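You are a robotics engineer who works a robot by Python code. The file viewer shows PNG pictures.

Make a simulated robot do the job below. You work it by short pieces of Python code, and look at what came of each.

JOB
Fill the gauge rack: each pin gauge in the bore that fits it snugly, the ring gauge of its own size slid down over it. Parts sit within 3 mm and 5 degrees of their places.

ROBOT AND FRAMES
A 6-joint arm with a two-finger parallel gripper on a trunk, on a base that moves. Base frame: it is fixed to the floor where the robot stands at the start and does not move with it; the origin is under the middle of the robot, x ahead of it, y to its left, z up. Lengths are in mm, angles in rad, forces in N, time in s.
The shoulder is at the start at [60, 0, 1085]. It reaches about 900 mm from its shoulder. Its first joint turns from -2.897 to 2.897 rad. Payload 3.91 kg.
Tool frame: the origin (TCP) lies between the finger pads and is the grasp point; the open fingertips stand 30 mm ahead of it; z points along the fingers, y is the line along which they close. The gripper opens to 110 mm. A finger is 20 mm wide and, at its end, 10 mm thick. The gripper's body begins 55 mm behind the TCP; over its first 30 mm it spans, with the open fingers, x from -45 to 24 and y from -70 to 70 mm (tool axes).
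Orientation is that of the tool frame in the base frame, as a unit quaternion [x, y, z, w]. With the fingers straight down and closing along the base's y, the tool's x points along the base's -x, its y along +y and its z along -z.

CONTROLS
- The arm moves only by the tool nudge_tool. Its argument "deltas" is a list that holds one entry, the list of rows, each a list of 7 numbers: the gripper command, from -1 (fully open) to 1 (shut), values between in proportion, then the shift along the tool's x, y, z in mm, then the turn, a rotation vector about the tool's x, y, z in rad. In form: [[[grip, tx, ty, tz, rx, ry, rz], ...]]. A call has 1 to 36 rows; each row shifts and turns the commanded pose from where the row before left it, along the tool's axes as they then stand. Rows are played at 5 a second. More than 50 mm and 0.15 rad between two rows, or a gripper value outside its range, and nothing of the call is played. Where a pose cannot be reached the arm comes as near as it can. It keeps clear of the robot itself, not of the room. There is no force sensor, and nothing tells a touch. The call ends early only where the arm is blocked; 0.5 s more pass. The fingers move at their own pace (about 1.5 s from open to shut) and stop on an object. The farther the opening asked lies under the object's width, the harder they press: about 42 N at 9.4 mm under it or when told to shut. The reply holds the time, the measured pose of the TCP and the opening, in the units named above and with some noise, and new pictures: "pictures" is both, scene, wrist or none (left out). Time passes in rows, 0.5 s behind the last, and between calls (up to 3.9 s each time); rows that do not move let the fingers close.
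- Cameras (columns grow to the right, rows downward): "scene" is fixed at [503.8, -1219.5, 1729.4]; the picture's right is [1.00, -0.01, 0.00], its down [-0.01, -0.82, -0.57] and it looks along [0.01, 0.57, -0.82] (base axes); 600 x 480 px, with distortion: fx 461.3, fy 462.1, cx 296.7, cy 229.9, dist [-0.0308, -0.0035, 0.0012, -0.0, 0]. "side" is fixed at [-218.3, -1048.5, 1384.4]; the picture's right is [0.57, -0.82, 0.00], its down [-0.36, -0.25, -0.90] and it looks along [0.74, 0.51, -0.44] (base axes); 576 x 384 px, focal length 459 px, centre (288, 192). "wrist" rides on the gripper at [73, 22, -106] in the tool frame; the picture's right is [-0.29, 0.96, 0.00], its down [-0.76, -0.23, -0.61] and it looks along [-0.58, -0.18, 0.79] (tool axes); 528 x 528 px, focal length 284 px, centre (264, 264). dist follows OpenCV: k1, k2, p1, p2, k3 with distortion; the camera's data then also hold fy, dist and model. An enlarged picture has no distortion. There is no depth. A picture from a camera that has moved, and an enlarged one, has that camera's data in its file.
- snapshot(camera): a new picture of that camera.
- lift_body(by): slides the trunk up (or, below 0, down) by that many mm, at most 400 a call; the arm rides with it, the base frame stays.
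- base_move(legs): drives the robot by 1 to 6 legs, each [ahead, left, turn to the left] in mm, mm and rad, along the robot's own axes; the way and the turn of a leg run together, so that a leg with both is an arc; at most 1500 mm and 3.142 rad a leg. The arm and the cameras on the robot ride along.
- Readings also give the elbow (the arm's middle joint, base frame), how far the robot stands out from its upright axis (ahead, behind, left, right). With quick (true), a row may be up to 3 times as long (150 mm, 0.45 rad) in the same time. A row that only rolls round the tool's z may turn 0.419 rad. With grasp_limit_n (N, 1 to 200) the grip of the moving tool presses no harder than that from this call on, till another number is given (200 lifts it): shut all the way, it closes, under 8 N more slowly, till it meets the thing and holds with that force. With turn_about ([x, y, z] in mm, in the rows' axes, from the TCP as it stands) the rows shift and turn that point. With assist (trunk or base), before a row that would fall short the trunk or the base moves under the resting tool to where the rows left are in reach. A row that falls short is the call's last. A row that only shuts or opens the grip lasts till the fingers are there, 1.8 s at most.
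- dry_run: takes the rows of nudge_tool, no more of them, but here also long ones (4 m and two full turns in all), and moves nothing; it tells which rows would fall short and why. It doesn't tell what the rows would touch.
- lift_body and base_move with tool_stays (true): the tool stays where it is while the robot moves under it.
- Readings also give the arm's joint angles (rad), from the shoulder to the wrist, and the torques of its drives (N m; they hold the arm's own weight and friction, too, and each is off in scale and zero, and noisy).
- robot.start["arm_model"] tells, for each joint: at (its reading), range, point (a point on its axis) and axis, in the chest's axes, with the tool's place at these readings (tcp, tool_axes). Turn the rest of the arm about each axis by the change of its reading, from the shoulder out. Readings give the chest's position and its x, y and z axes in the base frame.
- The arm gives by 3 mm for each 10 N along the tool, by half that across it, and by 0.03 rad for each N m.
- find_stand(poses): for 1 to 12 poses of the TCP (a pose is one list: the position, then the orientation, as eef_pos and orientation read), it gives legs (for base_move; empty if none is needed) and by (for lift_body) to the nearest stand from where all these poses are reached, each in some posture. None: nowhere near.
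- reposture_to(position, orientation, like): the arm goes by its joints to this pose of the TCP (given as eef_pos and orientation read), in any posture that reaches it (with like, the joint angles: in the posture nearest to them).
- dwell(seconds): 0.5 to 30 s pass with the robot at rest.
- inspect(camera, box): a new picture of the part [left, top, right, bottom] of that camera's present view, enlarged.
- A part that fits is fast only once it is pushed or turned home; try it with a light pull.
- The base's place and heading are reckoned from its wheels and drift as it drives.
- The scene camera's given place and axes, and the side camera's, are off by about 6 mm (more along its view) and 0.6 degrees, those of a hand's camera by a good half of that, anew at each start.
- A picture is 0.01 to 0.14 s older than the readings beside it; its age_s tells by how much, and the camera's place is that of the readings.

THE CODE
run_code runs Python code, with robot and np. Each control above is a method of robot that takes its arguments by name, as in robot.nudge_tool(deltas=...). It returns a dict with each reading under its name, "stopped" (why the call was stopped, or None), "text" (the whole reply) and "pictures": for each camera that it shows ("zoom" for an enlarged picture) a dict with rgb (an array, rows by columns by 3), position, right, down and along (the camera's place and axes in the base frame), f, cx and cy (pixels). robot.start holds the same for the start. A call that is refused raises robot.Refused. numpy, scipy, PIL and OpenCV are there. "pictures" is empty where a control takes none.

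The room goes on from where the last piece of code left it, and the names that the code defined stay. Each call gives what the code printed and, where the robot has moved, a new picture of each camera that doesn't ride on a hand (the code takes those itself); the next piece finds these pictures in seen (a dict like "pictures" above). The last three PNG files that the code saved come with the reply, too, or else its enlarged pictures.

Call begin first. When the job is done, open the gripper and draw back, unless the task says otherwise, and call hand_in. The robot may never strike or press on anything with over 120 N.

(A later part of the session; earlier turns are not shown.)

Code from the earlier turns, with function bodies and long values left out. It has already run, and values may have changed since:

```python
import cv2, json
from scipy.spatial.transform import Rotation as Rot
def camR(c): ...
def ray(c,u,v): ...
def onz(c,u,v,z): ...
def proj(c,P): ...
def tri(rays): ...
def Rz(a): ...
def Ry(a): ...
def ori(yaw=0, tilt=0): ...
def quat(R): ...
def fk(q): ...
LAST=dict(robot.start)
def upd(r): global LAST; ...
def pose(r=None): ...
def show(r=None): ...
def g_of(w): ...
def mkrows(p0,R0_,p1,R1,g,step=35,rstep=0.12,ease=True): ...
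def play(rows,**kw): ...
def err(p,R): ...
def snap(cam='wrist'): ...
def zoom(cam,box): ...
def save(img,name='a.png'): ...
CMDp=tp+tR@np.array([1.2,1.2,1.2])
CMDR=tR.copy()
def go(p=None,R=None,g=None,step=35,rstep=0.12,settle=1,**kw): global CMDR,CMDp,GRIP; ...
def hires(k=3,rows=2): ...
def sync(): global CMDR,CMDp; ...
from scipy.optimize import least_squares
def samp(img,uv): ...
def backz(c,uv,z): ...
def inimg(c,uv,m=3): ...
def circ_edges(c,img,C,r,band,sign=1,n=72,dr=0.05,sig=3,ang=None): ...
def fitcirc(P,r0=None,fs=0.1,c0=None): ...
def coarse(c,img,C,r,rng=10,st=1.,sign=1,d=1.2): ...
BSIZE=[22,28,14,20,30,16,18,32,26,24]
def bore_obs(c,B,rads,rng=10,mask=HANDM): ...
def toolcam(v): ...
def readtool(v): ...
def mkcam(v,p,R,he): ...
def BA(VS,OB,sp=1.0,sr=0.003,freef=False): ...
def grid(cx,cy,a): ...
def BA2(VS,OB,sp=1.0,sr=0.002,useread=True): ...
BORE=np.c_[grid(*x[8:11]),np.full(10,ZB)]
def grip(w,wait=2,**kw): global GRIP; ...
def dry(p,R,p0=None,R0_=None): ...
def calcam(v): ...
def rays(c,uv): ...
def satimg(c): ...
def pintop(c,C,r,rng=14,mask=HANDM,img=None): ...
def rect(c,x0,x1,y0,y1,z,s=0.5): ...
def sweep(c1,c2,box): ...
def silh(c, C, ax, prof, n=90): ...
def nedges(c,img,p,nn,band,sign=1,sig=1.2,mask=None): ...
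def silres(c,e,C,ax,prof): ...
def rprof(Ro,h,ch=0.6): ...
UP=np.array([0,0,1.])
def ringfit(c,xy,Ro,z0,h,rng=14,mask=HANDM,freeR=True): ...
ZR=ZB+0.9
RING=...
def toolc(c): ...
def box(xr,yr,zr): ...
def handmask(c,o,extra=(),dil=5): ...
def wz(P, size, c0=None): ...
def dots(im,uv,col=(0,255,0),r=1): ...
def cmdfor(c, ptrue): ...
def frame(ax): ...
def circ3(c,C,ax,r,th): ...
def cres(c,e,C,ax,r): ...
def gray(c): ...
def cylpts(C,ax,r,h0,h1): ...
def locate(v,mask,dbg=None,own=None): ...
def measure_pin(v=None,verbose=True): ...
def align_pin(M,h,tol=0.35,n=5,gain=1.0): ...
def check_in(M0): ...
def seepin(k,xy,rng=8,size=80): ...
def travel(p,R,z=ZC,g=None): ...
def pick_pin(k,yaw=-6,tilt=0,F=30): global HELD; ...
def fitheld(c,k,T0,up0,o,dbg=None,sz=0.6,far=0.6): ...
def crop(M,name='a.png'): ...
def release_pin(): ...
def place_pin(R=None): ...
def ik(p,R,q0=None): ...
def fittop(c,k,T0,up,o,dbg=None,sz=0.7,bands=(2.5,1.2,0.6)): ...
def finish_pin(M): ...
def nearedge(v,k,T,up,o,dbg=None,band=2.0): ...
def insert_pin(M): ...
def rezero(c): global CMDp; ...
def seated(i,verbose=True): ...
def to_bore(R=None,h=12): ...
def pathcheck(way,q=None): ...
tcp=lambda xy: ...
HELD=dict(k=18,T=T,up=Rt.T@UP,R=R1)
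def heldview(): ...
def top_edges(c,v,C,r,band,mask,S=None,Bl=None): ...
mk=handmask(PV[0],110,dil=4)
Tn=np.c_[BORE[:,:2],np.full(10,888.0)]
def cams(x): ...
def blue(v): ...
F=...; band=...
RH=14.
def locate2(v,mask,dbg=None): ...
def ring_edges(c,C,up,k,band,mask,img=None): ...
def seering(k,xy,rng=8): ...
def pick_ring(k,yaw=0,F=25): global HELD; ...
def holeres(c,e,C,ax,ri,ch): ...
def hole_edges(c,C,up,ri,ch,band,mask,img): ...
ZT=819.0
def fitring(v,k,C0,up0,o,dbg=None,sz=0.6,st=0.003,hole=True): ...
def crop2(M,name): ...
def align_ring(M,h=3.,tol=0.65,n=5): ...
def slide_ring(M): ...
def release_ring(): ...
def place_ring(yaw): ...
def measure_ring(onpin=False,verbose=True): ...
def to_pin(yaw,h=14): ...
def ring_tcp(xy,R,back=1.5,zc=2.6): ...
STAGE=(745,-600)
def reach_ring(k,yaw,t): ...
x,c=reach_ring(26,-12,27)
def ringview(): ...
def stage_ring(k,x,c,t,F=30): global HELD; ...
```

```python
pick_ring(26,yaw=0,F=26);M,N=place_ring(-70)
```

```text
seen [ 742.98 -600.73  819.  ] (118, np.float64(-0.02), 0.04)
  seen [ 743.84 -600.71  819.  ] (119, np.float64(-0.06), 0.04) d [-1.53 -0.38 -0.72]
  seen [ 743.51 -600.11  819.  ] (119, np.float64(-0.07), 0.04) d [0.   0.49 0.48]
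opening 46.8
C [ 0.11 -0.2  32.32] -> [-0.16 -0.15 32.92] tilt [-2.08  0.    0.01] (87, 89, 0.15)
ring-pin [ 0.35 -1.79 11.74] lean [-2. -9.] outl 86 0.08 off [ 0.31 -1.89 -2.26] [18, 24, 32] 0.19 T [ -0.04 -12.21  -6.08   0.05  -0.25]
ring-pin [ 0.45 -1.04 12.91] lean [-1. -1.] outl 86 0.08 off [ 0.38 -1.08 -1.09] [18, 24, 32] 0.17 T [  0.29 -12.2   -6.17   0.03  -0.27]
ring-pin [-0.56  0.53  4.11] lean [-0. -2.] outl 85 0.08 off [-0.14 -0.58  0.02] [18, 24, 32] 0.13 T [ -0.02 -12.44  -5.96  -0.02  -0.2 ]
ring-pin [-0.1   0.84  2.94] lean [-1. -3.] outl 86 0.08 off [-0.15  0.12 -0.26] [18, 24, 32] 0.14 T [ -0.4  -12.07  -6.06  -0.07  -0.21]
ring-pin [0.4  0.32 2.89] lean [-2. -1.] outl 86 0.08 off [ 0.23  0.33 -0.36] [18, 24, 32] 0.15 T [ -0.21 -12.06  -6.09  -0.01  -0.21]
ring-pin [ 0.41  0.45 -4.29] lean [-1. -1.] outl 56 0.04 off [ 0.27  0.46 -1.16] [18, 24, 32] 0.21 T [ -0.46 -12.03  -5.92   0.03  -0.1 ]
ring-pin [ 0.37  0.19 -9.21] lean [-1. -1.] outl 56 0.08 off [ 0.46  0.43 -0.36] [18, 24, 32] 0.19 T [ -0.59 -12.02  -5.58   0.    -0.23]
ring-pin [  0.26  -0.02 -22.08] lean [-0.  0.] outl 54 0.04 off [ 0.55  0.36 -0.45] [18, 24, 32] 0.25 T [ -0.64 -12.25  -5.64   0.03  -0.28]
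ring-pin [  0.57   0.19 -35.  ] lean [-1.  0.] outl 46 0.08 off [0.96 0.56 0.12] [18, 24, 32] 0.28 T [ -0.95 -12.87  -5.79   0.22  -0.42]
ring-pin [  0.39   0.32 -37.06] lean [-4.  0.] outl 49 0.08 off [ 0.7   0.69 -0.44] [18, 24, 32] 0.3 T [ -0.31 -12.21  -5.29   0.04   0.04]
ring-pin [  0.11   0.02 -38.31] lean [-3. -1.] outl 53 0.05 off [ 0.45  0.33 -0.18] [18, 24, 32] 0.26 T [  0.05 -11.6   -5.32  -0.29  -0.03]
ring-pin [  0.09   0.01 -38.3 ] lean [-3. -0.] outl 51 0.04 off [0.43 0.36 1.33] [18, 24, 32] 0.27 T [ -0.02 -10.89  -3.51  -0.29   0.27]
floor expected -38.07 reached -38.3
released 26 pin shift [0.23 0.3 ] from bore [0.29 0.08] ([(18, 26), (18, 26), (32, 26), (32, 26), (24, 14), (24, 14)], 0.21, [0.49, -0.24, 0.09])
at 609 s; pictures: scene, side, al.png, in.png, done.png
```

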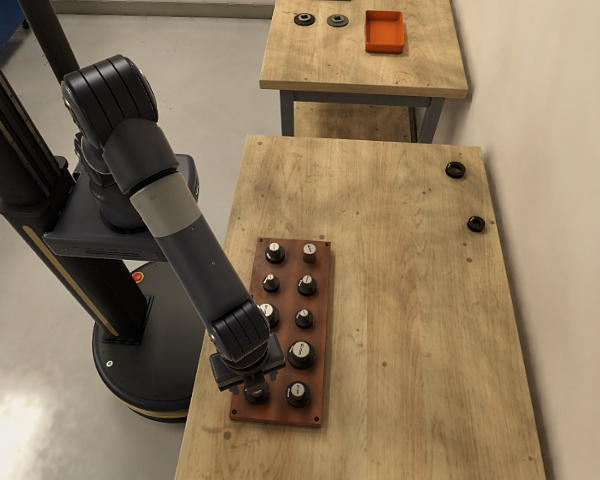

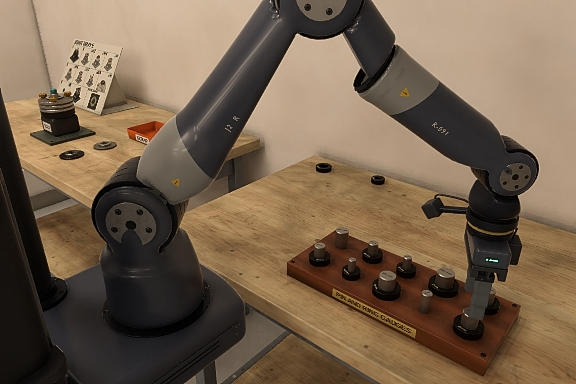

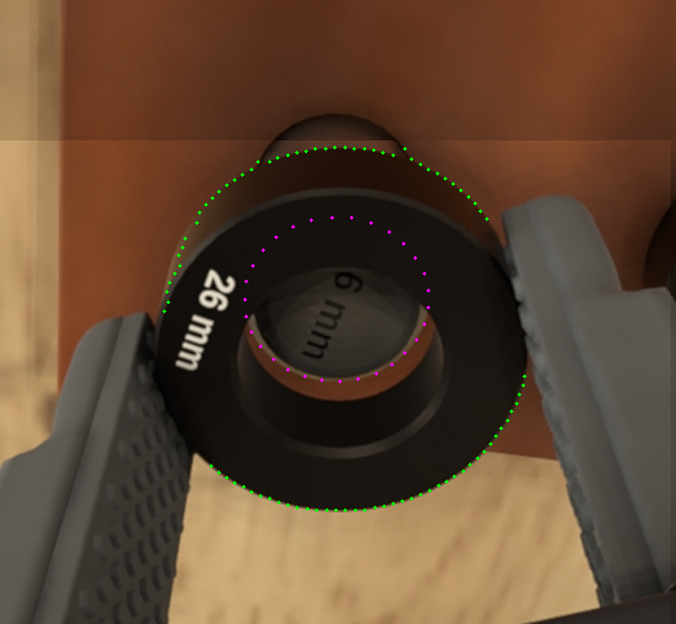

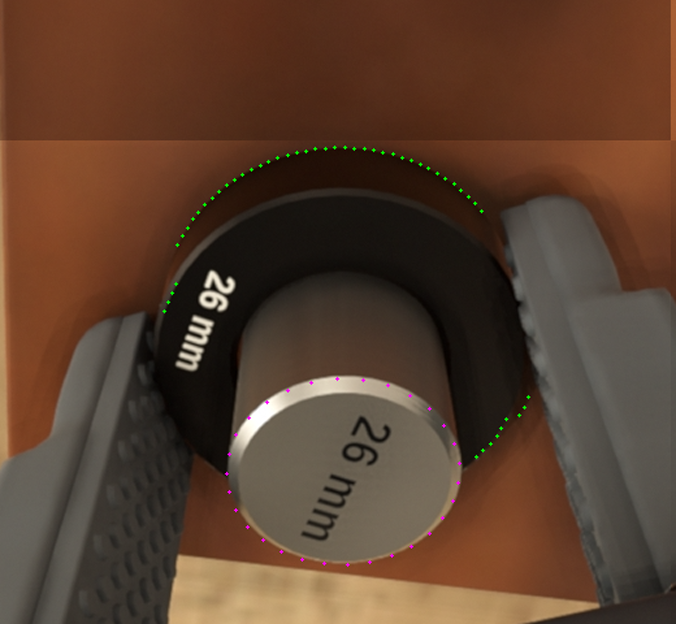

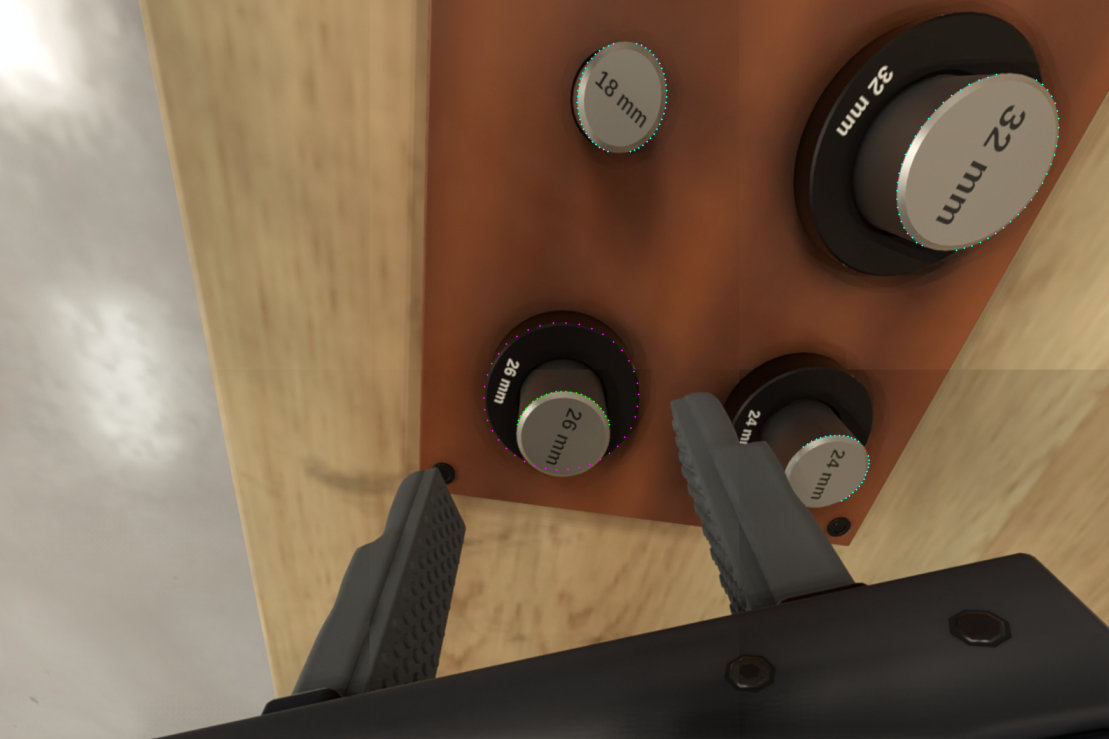

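```python
R1=ori(-1,41);R2=ori(38,41);g1=ring_tcp(RING[18],R1);g2=ring_tcp(STAGE,R2)
pathcheck([([720,-560,965],ori(-1,10)),(np.r_[g1[:2],940],R1),(g1,R1),(g1+[0,0,36],R1),(g2+[0,0,36],R2),(g2,R2),(np.r_[g2[:2],955],R2),([*STAGE,955],ori(0,0))],q=np.array([0,.9,0,1.2,0,.9,0]))
x,c=reach_ring(18,-1,41)
```

```text
J4 min 0.58  J5 -0.01..-0.00  J6 0.57..0.93  J7 0.00..0.02  err 0.0
  J4 min 0.54  J5 -0.00..-0.00  J6 0.45..0.57  J7 0.00..0.00  err 0.0
  J4 min 0.54  J5 -0.00..-0.00  J6 0.45..0.49  J7 0.00..0.00  err 0.0
  J4 min 0.57  J5 -0.00..1.13  J6 0.37..0.62  J7 -1.84..0.00  err 0.0
  J4 min 1.34  J5 1.13..1.21  J6 0.59..0.62  J7 -1.94..-1.84  err 0.0
  J4 min 1.34  J5 0.98..1.21  J6 0.59..0.68  J7 -1.94..-1.65  err 0.0
  J4 min 0.86  J5 -0.00..0.98  J6 0.66..1.24  J7 -1.65..-0.07  err 0.0
seen [ 943.78 -573.29  819.  ] (119, np.float64(0.03), 0.05)
seen [ 943.07 -573.99  819.  ] (120, np.float64(-0.15), 0.05) [ 0.74 -1.72  1.32]
  seen [ 942.69 -573.98  819.  ] (120, np.float64(-0.11), 0.04) d [ 1.61 -0.59 -0.46]
  seen [ 941.74 -573.21  819.  ] (120, np.float64(-0.47), 0.08) d [-0.87  0.11 -0.1 ]
t 619.9 pos [929.0, -573.0, 851.0] q [0.008, 0.936, -0.002, 0.353] open 57.9 J [-0.084, 1.429, 0.0, 0.541, 0.005, 0.449, -0.003] T [-0.14, -16.75, 0.01, -7.88, 0.07, -1.14, 0.05] chest [79.3, -553.0, 1084.2] base [82.4, -553.0, -0.104]
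at 620 s; pictures: scene, side, pick.png
```

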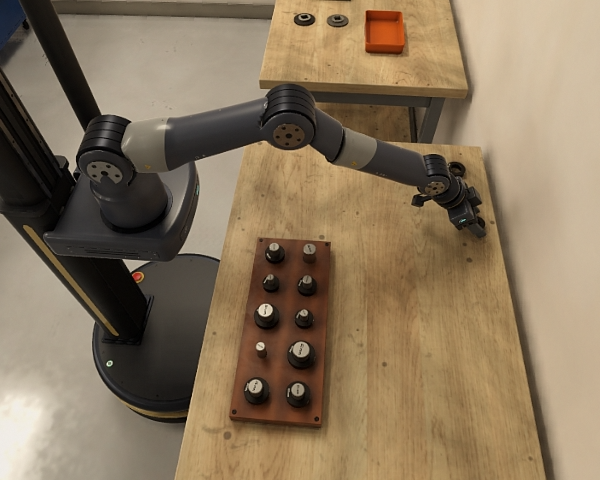

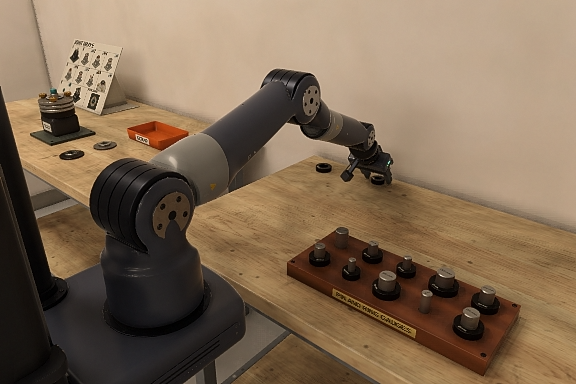

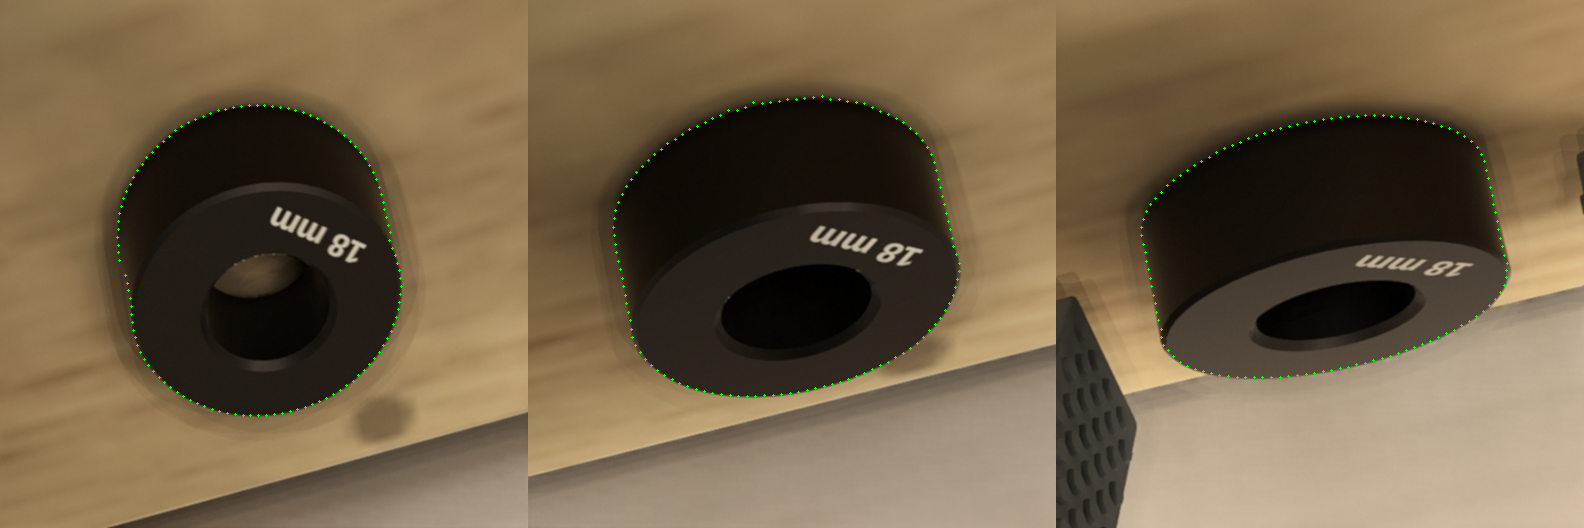

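```python
def trim_ring(k,x,n=3):
    for it in range(n):
        c=wz(np.r_[x[:2],ZT+7],k+22+20);p,Rt=c['tool'];im=c['rgb'].copy()
        C,u,info=fitring(c,k,Rt.T@(x-p),Rt.T@UP,LAST['opening'],im,sz=1.0,st=0.001,hole=False)
        xw=p+Rt@C;d=ring_tcp(xw,Rt)+[0,0,xw[2]-ZT]-p;print('  ring at',xw,'d',d,info)
        if abs(d@Rt[:,1])<1.0 and np.hypot(*d[:2])<1.5 and abs(d[2])<0.9: break
        if it<n-1: go(CMDp+d*[.8,.8,.7])
    return xw,c
x,c=trim_ring(18,x)
stage_ring(18,x,c,41,F=28)
```

```text
ring at [ 943.23 -573.43  818.47] d [ 0.45 -0.22 -0.7 ] (120, 0, 0.19)
opening 39.0
  in hand dC [-0.35 -0.07  0.13] dtilt [-1. -0.  1.] (89, 0, 0.38)
  in hand dC [ 0.14  0.   -0.06] dtilt [-1. -0.  1.] (90, 0, 0.33)
bottom [ 744.89 -601.9   825.31] lean [3.08 8.49]
   [ 745.71 -601.25  820.43] [ 0.73 -1.14  1.46] [-0.21, -13.89, -0.11, -5.29, 0.49, 0.28, 0.14]
   [ 745.74 -601.25  820.11] [ 0.74 -1.18  2.32] [0.04, -12.73, -0.05, -4.43, 0.41, 0.15, 0.03]
   [ 745.72 -601.72  820.12] [ 0.73 -1.67  3.52] [0.78, -11.43, 0.04, -3.69, -0.12, -0.57, 0.06]
staged [ 744.71 -600.57  819.  ] (120, np.float64(-0.02), 0.06)
at 633 s; pictures: scene, side, stage.png
```

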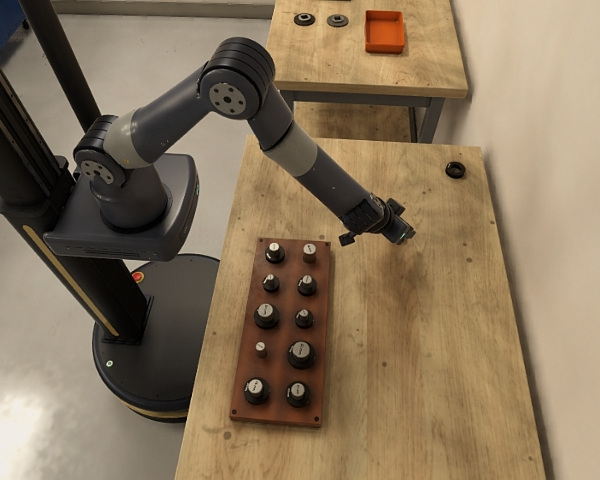

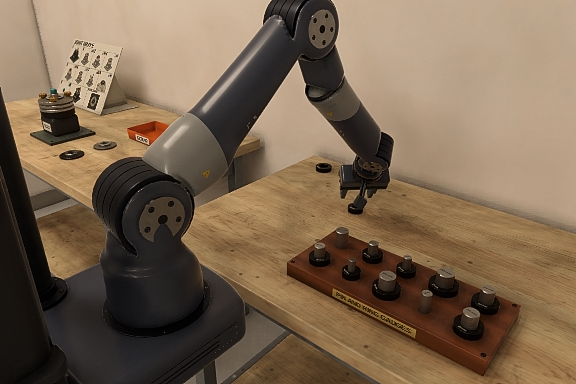

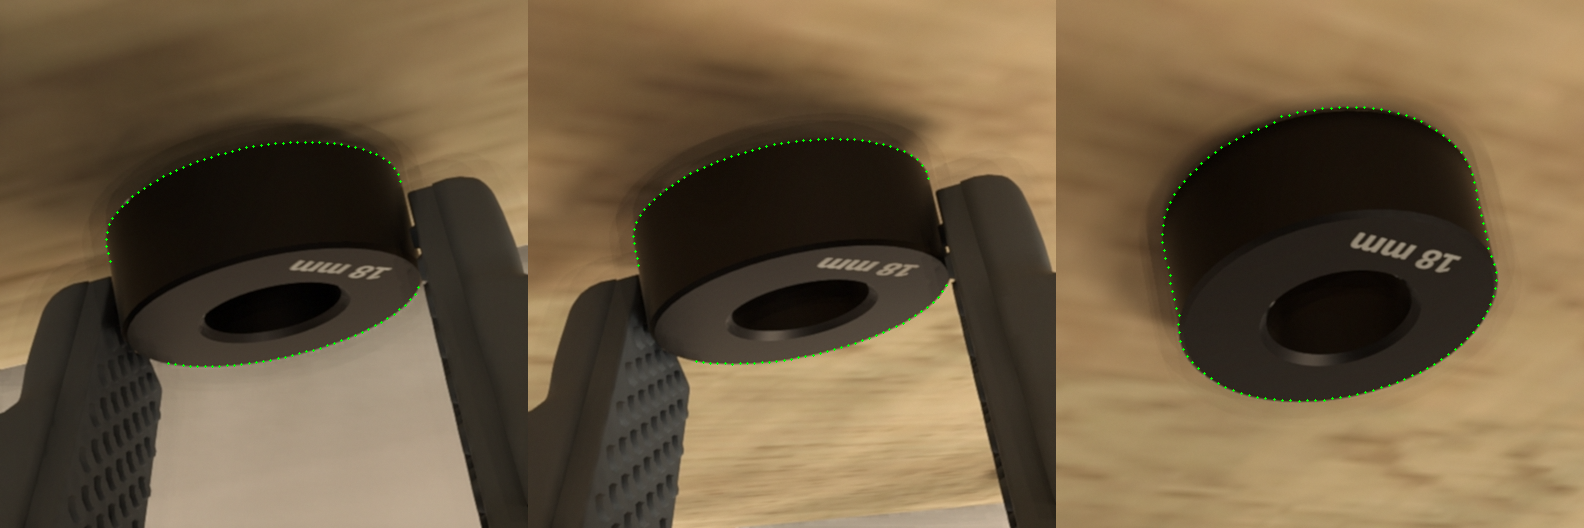

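```python
pick_ring(18,yaw=0,F=24);M,N=place_ring(-10)
```

```text
seen [ 744.88 -601.92  819.  ] (120, np.float64(-0.01), 0.03)
  seen [ 744.02 -602.53  819.  ] (118, np.float64(-0.04), 0.04) d [-0.8   2.12 -0.41]
  seen [ 745.2  -601.82  819.  ] (120, np.float64(-0.04), 0.05) d [ 0.2  -0.08  0.03]
opening 38.8
C [-0.06 -0.2  32.77] -> [ 1.01 -0.17 33.1 ] tilt [-3.62  0.    0.02] (84, 80, 0.11)
ring-pin [ 0.97  0.45 12.83] lean [ 2. -5.] outl 79 0.05 off [ 0.79  0.32 -1.16] [16, 20, 26, 30, 32] 0.37 T [  0.26 -10.33  -6.02  -0.13  -0.25]
ring-pin [ 0.12 -1.25  2.16] lean [ 2. -6.] outl 78 0.05 off [ 0.9  -0.96 -2.  ] [16, 26, 30, 32] 0.36 T [ -0.46 -10.83  -5.71  -0.09  -0.21]
ring-pin [-0.19 -0.61  3.74] lean [ 0. -5.] outl 80 0.05 off [ 0.63 -1.27 -1.09] [16, 26, 30, 32] 0.38 T [ -0.27 -10.57  -5.8   -0.03   0.  ]
ring-pin [-0.07 -0.46 -3.59] lean [ 1. -6.] outl 54 0.04 off [ 0.77 -1.17 -1.17] [26, 30] 0.36 T [  0.24 -10.49  -5.73   0.02  -0.16]
ring-pin [ 0.08  0.35 -9.07] lean [ 1. -6.] outl 52 0.05 off [ 0.9  -0.6  -0.25] [26, 30] 0.32 T [ -0.19 -10.73  -5.21   0.02  -0.07]
ring-pin [ -0.04  -0.24 -22.97] lean [ 3. -6.] outl 48 0.03 off [ 0.87 -1.02 -1.22] [26, 30] 0.36 T [ -0.28 -10.72  -5.35  -0.14  -0.07]
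ring-pin [ -0.    -0.26 -35.53] lean [-0. -6.] outl 55 0.04 off [ 0.79 -1.13 -1.18] [26, 30] 0.37 T [  0.24 -10.93  -4.59  -0.04  -0.23]
ring-pin [  0.43   0.24 -36.42] lean [ 1. -5.] outl 54 0.04 off [ 1.24 -0.59 -0.57] [26, 30] 0.34 T [ -0.46 -10.96  -4.72   0.06  -0.15]
ring-pin [  0.06   0.46 -38.14] lean [ 1. -5.] outl 57 0.04 off [ 0.87 -0.39 -0.79] [26, 30] 0.34 T [ -0.55 -11.22  -3.94  -0.05   0.11]
ring-pin [  0.13   0.45 -38.26] lean [4. 0.] outl 58 0.03 off [ 1.05 -0.24  0.59] [26, 30] 0.37 T [-1.05 -9.87 -3.71  0.22 -0.09]
floor expected -38.06 reached -38.26
released 18 pin shift [-0.03  0.26] from bore [-0.27  0.19] ([(20, 12), (30, 26), (30, 24), (16, 20), (32, 26), (26, 21), (26, 23)], 0.44, [0.51, -0.47, 0.44])
at 660 s; pictures: scene, side, al.png, in.png, done.png
```

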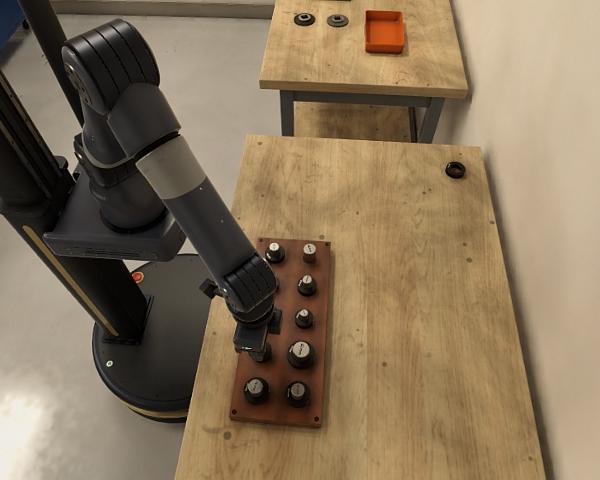

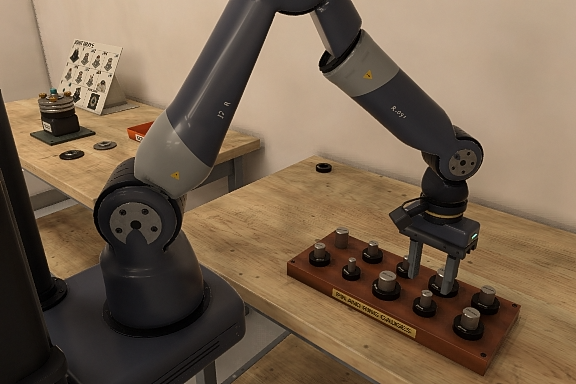

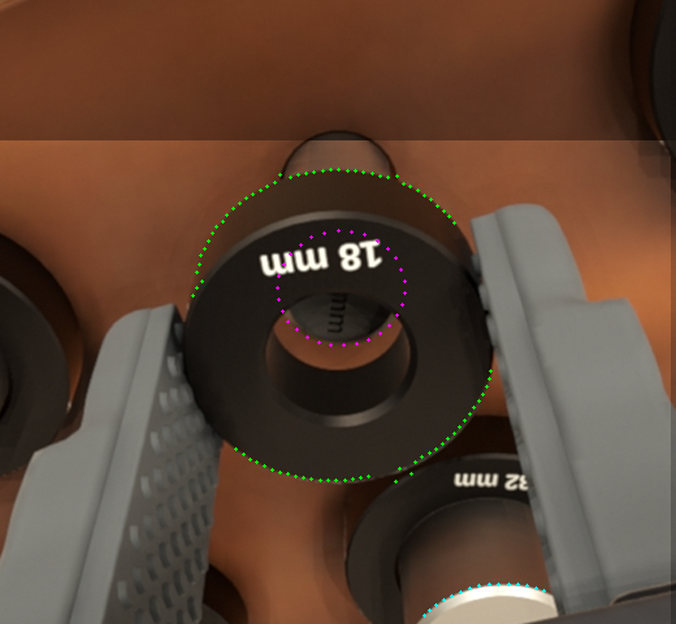

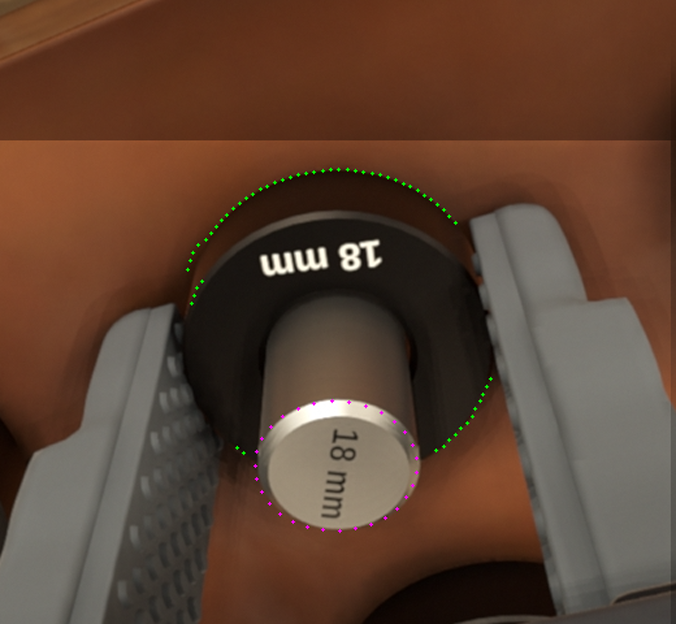

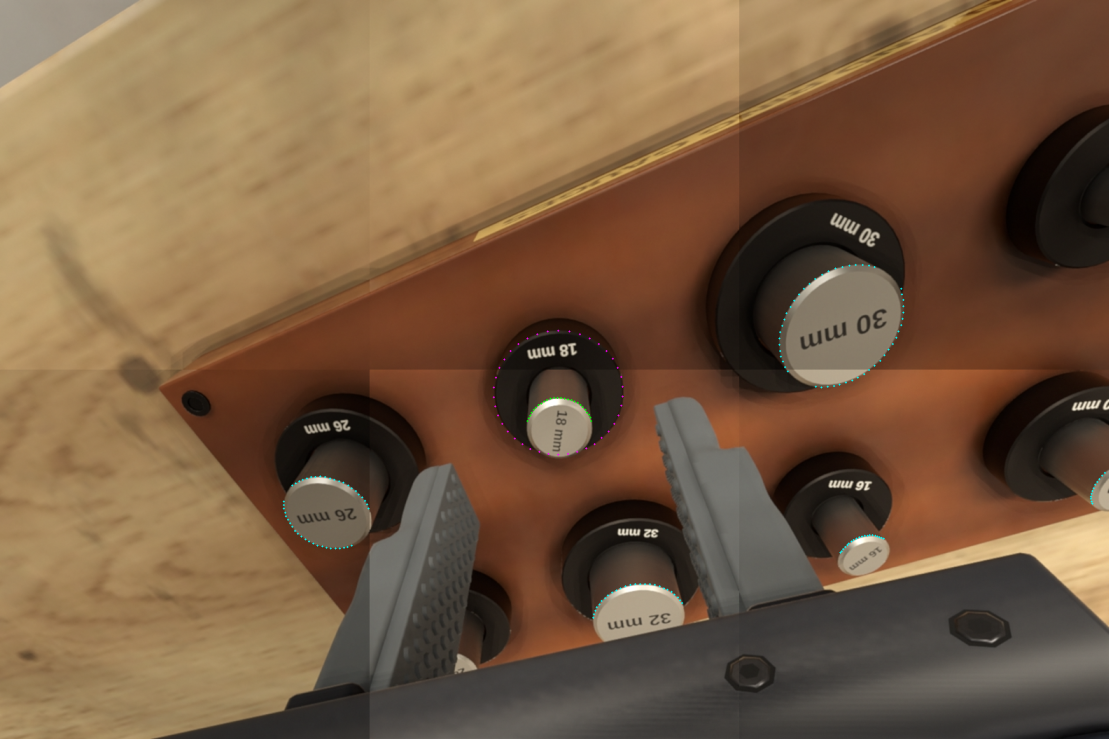

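```python
R1=ori(12,42);R2=ori(38,42);RING[28]=(928,-394);g1=ring_tcp(RING[28],R1);g2=ring_tcp(STAGE,R2)
pathcheck([([720,-560,965],ori(12,10)),(np.r_[g1[:2],940],R1),(g1,R1),(g1+[0,0,36],R1),(g2+[0,0,36],R2),(g2,R2)],q=np.array([0,.9,0,1.2,0,.9,0]))
x,c=reach_ring(28,12,42);x,c=trim_ring(28,x)
```

```text
J4 min 0.58  J5 0.00..0.07  J6 0.55..0.94  J7 -0.25..-0.00  err 0.0
  J4 min 0.54  J5 0.00..0.00  J6 0.43..0.55  J7 -0.01..-0.00  err 0.0
  J4 min 0.54  J5 0.00..0.00  J6 0.43..0.47  J7 -0.01..-0.01  err 0.0
  J4 min 0.57  J5 0.00..1.18  J6 0.33..0.62  J7 -1.88..-0.01  err 0.0
  J4 min 1.35  J5 1.17..1.25  J6 0.60..0.62  J7 -1.98..-1.88  err 0.0
seen [ 930.42 -395.73  819.  ] (119, np.float64(-0.18), 0.04)
seen [ 929.76 -395.75  819.  ] (120, np.float64(-0.31), 0.05) [-1.23  0.15  0.74]
  seen [ 929.89 -395.96  819.  ] (120, np.float64(-0.47), 0.1) d [ 0.4  -0.46 -2.28]
  seen [ 929.86 -395.19  819.  ] (120, np.float64(-0.55), 0.11) d [-0.82 -0.11 -0.75]
t 671.3 pos [917.8, -396.9, 851.3] q [-0.097, 0.928, 0.036, 0.357] open 67.8 J [-0.305, 1.44, 0.0, 0.522, 0.003, 0.445, -0.005] T [0.03, -17.25, 0.0, -7.61, 0.09, -1.32, 0.05] chest [81.2, -552.9, 1084.1] base [82.4, -553.0, -0.104]
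  ring at [ 931.32 -395.05  818.54] d [ 0.61  0.1  -1.22] (120, 0, 0.24)
  ring at [ 931.39 -394.98  818.61] d [ 0.66  0.52 -1.09] (120, 0, 0.18)
  ring at [ 930.92 -395.21  819.17] d [-0.54 -0.14  0.34] (120, 0, 0.3)
at 672 s; pictures: scene, side, pick.png
```

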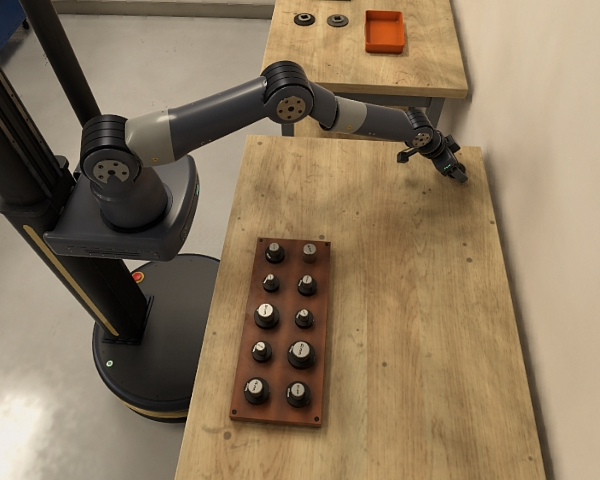

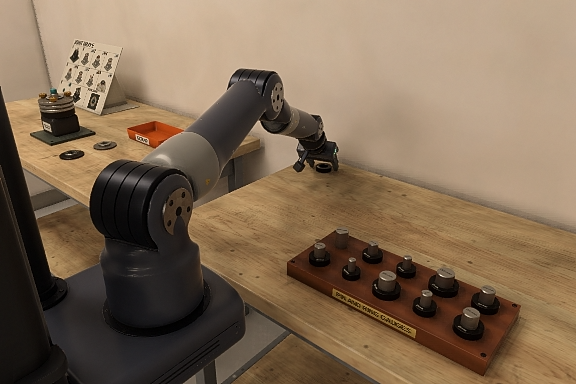

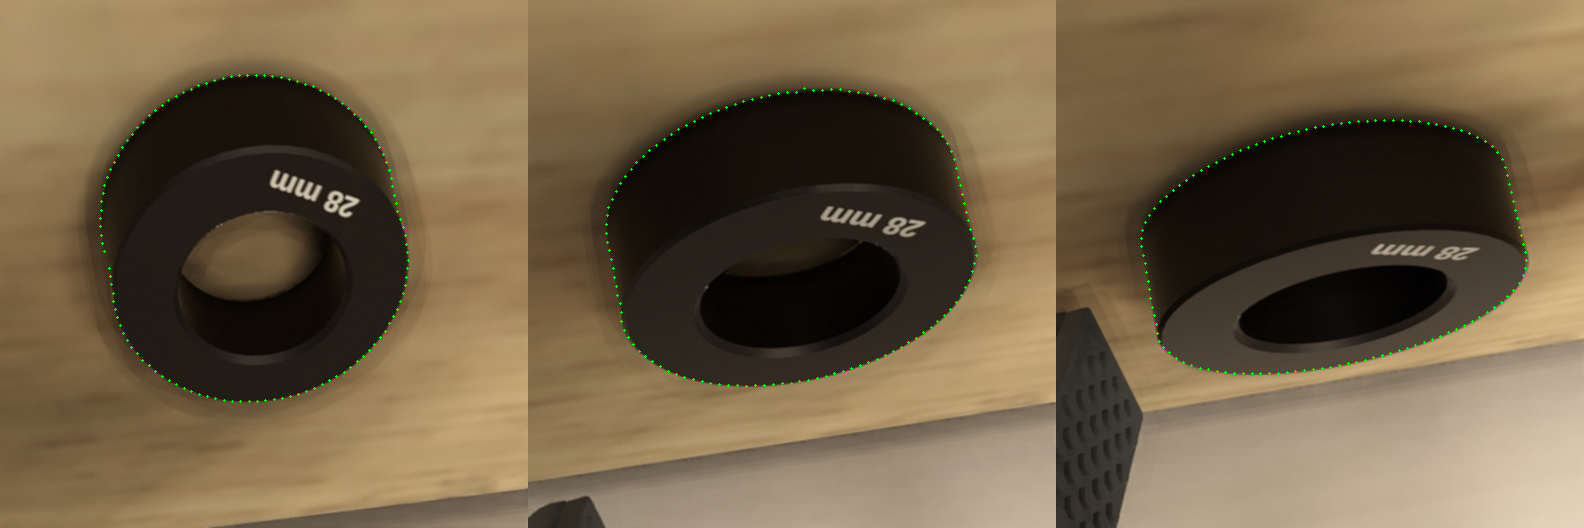

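```python
stage_ring(28,x,c,42,F=30)
```

```text
opening 49.0
  in hand dC [-0.14  0.05  0.38] dtilt [-4.  0.  4.] (92, 0, 0.48)
  in hand dC [ 0.22  0.01 -0.19] dtilt [-4.  0.  4.] (93, 0, 0.34)
bottom [ 744.62 -600.49  825.44] lean [0.38 0.66]
   [ 743.67 -601.26  819.65] [-1.32 -1.26  0.67] [0.01, -13.89, 0.0, -5.58, 0.68, 0.5, 0.09]
   [ 743.69 -601.22  819.24] [-1.35 -1.19  1.45] [-0.06, -13.19, 0.03, -4.75, 0.54, 0.17, 0.09]
   [ 743.9  -600.95  819.68] [-1.22 -0.84  3.08] [0.01, -11.59, -0.03, -3.55, 0.25, -0.15, 0.09]
staged [ 744.27 -600.83  819.  ] (120, np.float64(-0.08), 0.07)
at 686 s; pictures: scene, side, stage.png
```

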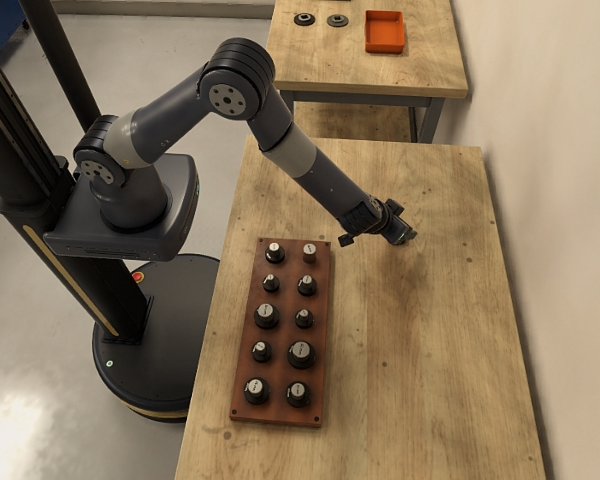

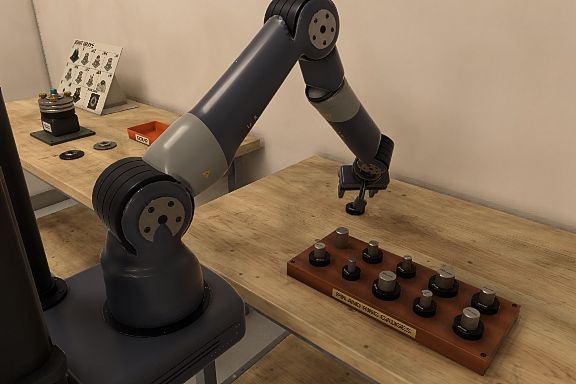

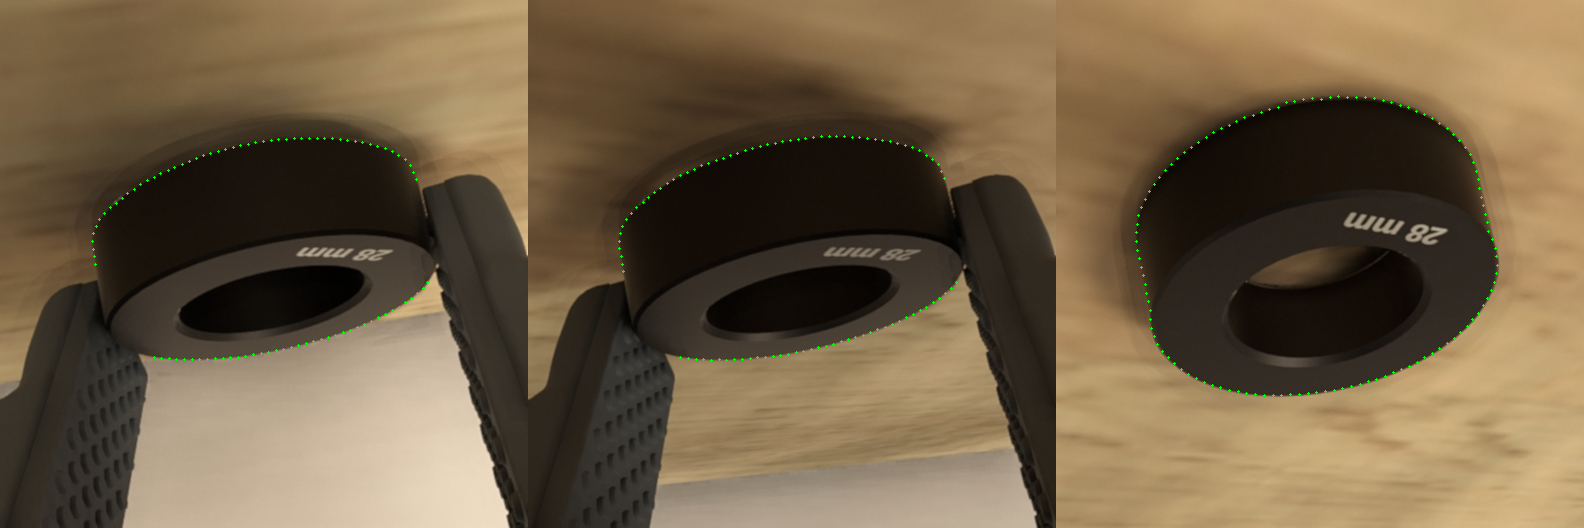

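```python
pick_ring(28,yaw=0,F=27);M,N=place_ring(5)
```

```text
seen [ 743.19 -601.24  819.  ] (118, np.float64(-0.06), 0.02)
  seen [ 744.22 -601.76  819.  ] (118, np.float64(-0.11), 0.05) d [-0.35  1.13 -1.27]
  seen [ 744.4  -601.55  819.  ] (117, np.float64(0.07), 0.03) d [ 0.27 -0.35 -2.33]
  seen [ 744.61 -600.6   819.  ] (118, np.float64(0.09), 0.04) d [ 0.51  0.31 -0.38]
opening 49.1
C [-0.38 -0.2  33.18] -> [-0.29 -0.18 32.95] tilt [-1.52  0.    0.01] (88, 91, 0.15)
ring-pin [-1.36  0.77 15.67] lean [ 1. -0.] outl 87 0.04 off [-1.5   0.8   1.67] [14, 16, 20, 22] 0.23 T [-0.1  -9.43 -5.67  0.01  0.  ]
ring-pin [ 0.07 -1.    1.97] lean [-0. -0.] outl 80 0.04 off [-1.48 -0.2   0.65] [14, 16, 20, 22] 0.22 T [ -0.04 -10.06  -5.1    0.02  -0.23]
ring-pin [ 0.08 -1.05  2.18] lean [-0. -0.] outl 80 0.04 off [-1.42 -1.05  0.04] [14, 16, 20, 22] 0.22 T [-0.14 -9.96 -5.26 -0.05 -0.12]
ring-pin [-0.13  0.19  3.58] lean [-0. -1.] outl 81 0.04 off [-1.57 -0.68  0.77] [14, 16, 20, 22] 0.2 T [-0.1  -9.41 -5.16  0.08 -0.1 ]
ring-pin [ 0.04  0.29 -3.18] lean [-1. -2.] outl 45 0.05 off [-1.43 -0.6   1.09] [14, 16, 20, 22] 0.14 T [ 0.03 -9.51 -4.72  0.17 -0.1 ]
ring-pin [  0.01   0.14 -10.03] lean [ 0. -1.] outl 44 0.05 off [-1.4  -0.58  1.06] [14, 16, 20, 22] 0.2 T [-0.17 -9.65 -4.4   0.07 -0.06]
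ring-pin [  0.5    0.29 -21.9 ] lean [ 1. -1.] outl 40 0.08 off [-0.87 -0.33  1.16] [14, 20, 22] 0.23 T [-0.61 -9.92 -5.12  0.38 -0.5 ]
ring-pin [  0.3    0.27 -35.67] lean [ 1. -2.] outl 51 0.12 off [-0.84 -0.25  0.88] [14, 20, 22] 0.13 T [ -0.2  -10.06  -4.32   0.12  -0.15]
ring-pin [  0.16   0.29 -37.68] lean [-1. -3.] outl 56 0.09 off [-1.02 -0.26  0.37] [14, 20, 22] 0.15 T [ -0.18 -10.02  -4.2    0.08  -0.08]
ring-pin [  0.1    0.26 -38.24] lean [-1. -2.] outl 54 0.08 off [-1.08 -0.27  1.31] [14, 20, 22] 0.12 T [-0.23 -9.81 -3.89  0.01  0.15]
ring-pin [  0.1    0.25 -38.26] lean [ 0. -2.] outl 54 0.08 off [-1.06 -0.26  2.79] [14, 20, 22] 0.13 T [-0.45 -8.6  -3.19 -0.07  0.14]
floor expected -37.89 reached -38.26
released 28 pin shift [-0.03  0.03] from bore [0.02 0.29] ([(22, 26), (22, 16), (14, 26), (14, 26), (20, 27), (20, 27), (16, 26)], 0.24, [0.18, -0.93, -0.3])
at 712 s; pictures: scene, side, al.png, in.png, done.png
```

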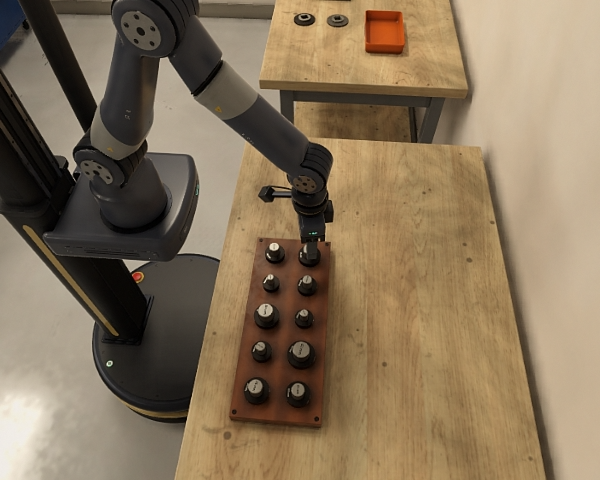

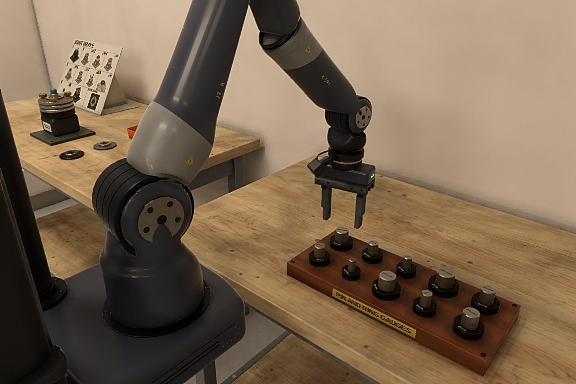

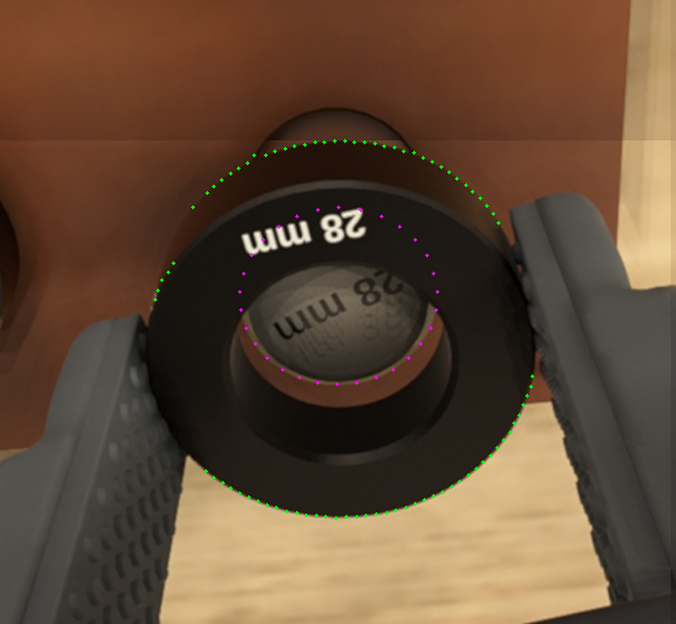

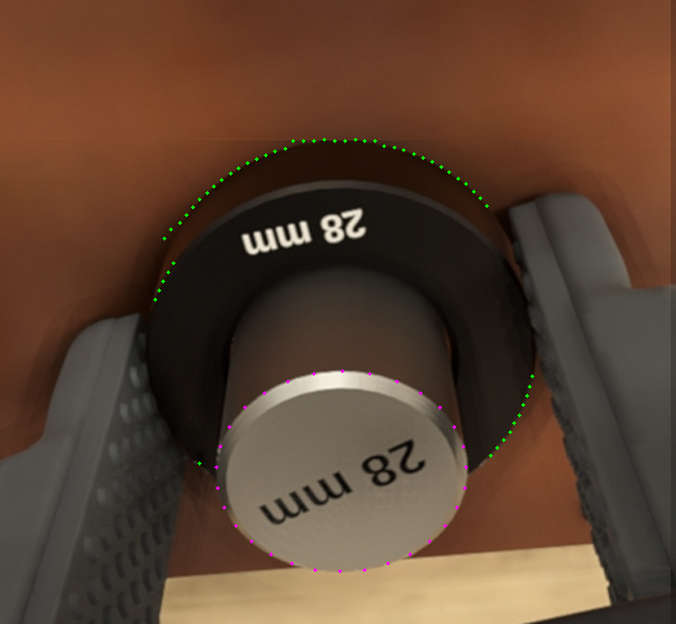

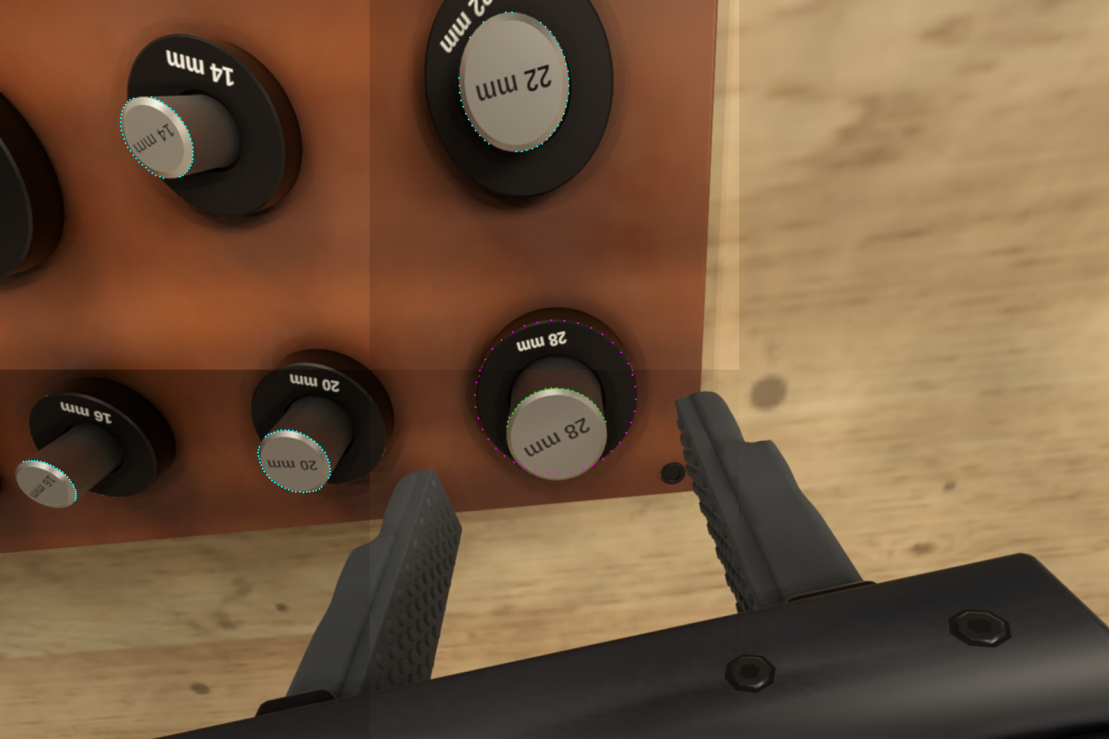

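```python
go([CMDp[0],CMDp[1],985],step=20);grip(110,wait=1,grasp_limit_n=200)
PV=[]
for (x_,y_,z_,yaw) in [(520,-710,985,-6),(510,-820,985,-6),(500,-930,985,-6),(460,-960,975,-95),(470,-860,975,-95),(485,-760,975,-95),(480,-810,975,-10),(480,-810,975,70),(500,-700,975,80)]:
    travel([x_,y_,z_],ori(yaw,0),z=975);PV.append(hires())
n=len(PV);C0=[calcam(v) for v in PV];IM=[(satimg(v),blue(v)) for v in PV]
x=np.zeros(30+6*n+2)
for j,v in enumerate(PV):
    c=locate2(v,mk);x[30+6*j:33+6*j]=c['tool'][0]-C0[j]['tool'][0];x[33+6*j:36+6*j]=Rot.from_matrix(c['tool'][1]@C0[j]['tool'][1].T).as_rotvec()
def fS(x):
    cs=cams(x);o=[]
    for j,i,e,e2 in F:
        C=Tn[i]+x[3*i:3*i+3];r=BSIZE[i]/2
        o+=[cres(cs[j],e,C,UP,r+x[-2])/.15,cres(cs[j],e2,C,UP,r+x[-1])/.3]
    y=np.concatenate(o);fs=max(1,2*band);y=np.sign(y)*fs*np.sqrt(np.log1p((y/fs)**2))
    D=x[30:-2].reshape(n,6);P=x[:30].reshape(10,3)
    return np.r_[y,2*D[:,:3].ravel()/1.0,2*D[:,3:].ravel()/.0015,2*P[:,:2].ravel()/.6,2*P[:,2]/2]
for band in (1.8,.7):
    F=[]
    for j,c in enumerate(cams(x)):
        for i in range(10):
            C=Tn[i]+x[3*i:3*i+3];vv=C-c['position']
            if vv@c['along']<60 or np.hypot(*vv[:2])>-vv[2]*1.0: continue
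            e,e2=top_edges(c,PV[j],C,BSIZE[i]/2,band,mk,*IM[j])
            if len(e)>=12: F.append((j,i,e,e2 if len(e2)>=12 else e2[:0]))
    s=least_squares(fS,x,x_scale='jac');x=s.x
cs=cams(x);P=x[:30].reshape(10,3)
print('size  pin dx dy dz | ring dx dy dz, views')
for i,k in enumerate(BSIZE):
    y=np.zeros(3);B=np.r_[BORE[i][:2],ZR]
    for band in (1.5,.7):
        E=[]
        for c,v in zip(cs,PV):
            vv=B-c['position']
            if vv@c['along']<60 or np.hypot(*vv[:2])>-vv[2]*1.1: continue
            m=mk.copy()
            for i2 in range(10):
                Q=cylpts(BORE[i2],UP,BSIZE[i2]/2+1.5,14,40)
                if ((Q-c['position'])@c['along']).min()>20: cv2.fillConvexPoly(m,cv2.convexHull(proj(c,Q).astype(np.float32)).astype(np.int32),1)
            e=ring_edges(c,B+y,UP,k,band,m,v['rgb'][...,0].astype(float))
            if len(e)>30: E.append((c,e))
        y=least_squares(lambda y:np.concatenate([silres(c,e,B+y,UP,rprof(k/2+11-.05,RH,.58)) for c,e in E]),y,loss='cauchy',f_scale=.15).x
    print(k,P[i],'|',y,len(E))
save(np.vstack([cv2.resize(PV[j]['rgb'][:860],None,fx=.7,fy=.7,interpolation=cv2.INTER_AREA) for j in (0,2)]))
```

```text
size  pin dx dy dz | ring dx dy dz, views
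22 [-0.05  0.03 -0.41] | [ 0.26 -0.16 -0.22] 5
28 [ 0.14  0.57 -0.37] | [-0.02  0.63 -0.34] 6
14 [ 0.76 -0.18 -0.12] | [ 0.5  -0.16 -0.26] 6
20 [ 0.13  0.17 -0.26] | [ 0.35  0.08 -0.28] 7
30 [-0.01 -0.24 -0.07] | [ 0.21 -0.47 -0.21] 6
16 [-0.5   0.24 -0.18] | [-0.44  0.29 -0.23] 7
18 [-0.39  0.12 -0.35] | [-0.07  0.22 -0.15] 8
32 [-0.27  0.12 -0.25] | [-0.32  0.27 -0.15] 8
26 [ 0.05 -0.03 -0.18] | [ 0.12 -0.02 -0.27] 5
24 [-0.18  0.26  0.  ] | [-0.17  0.2  -0.25] 5
at 733 s; pictures: scene, side, a.png
```

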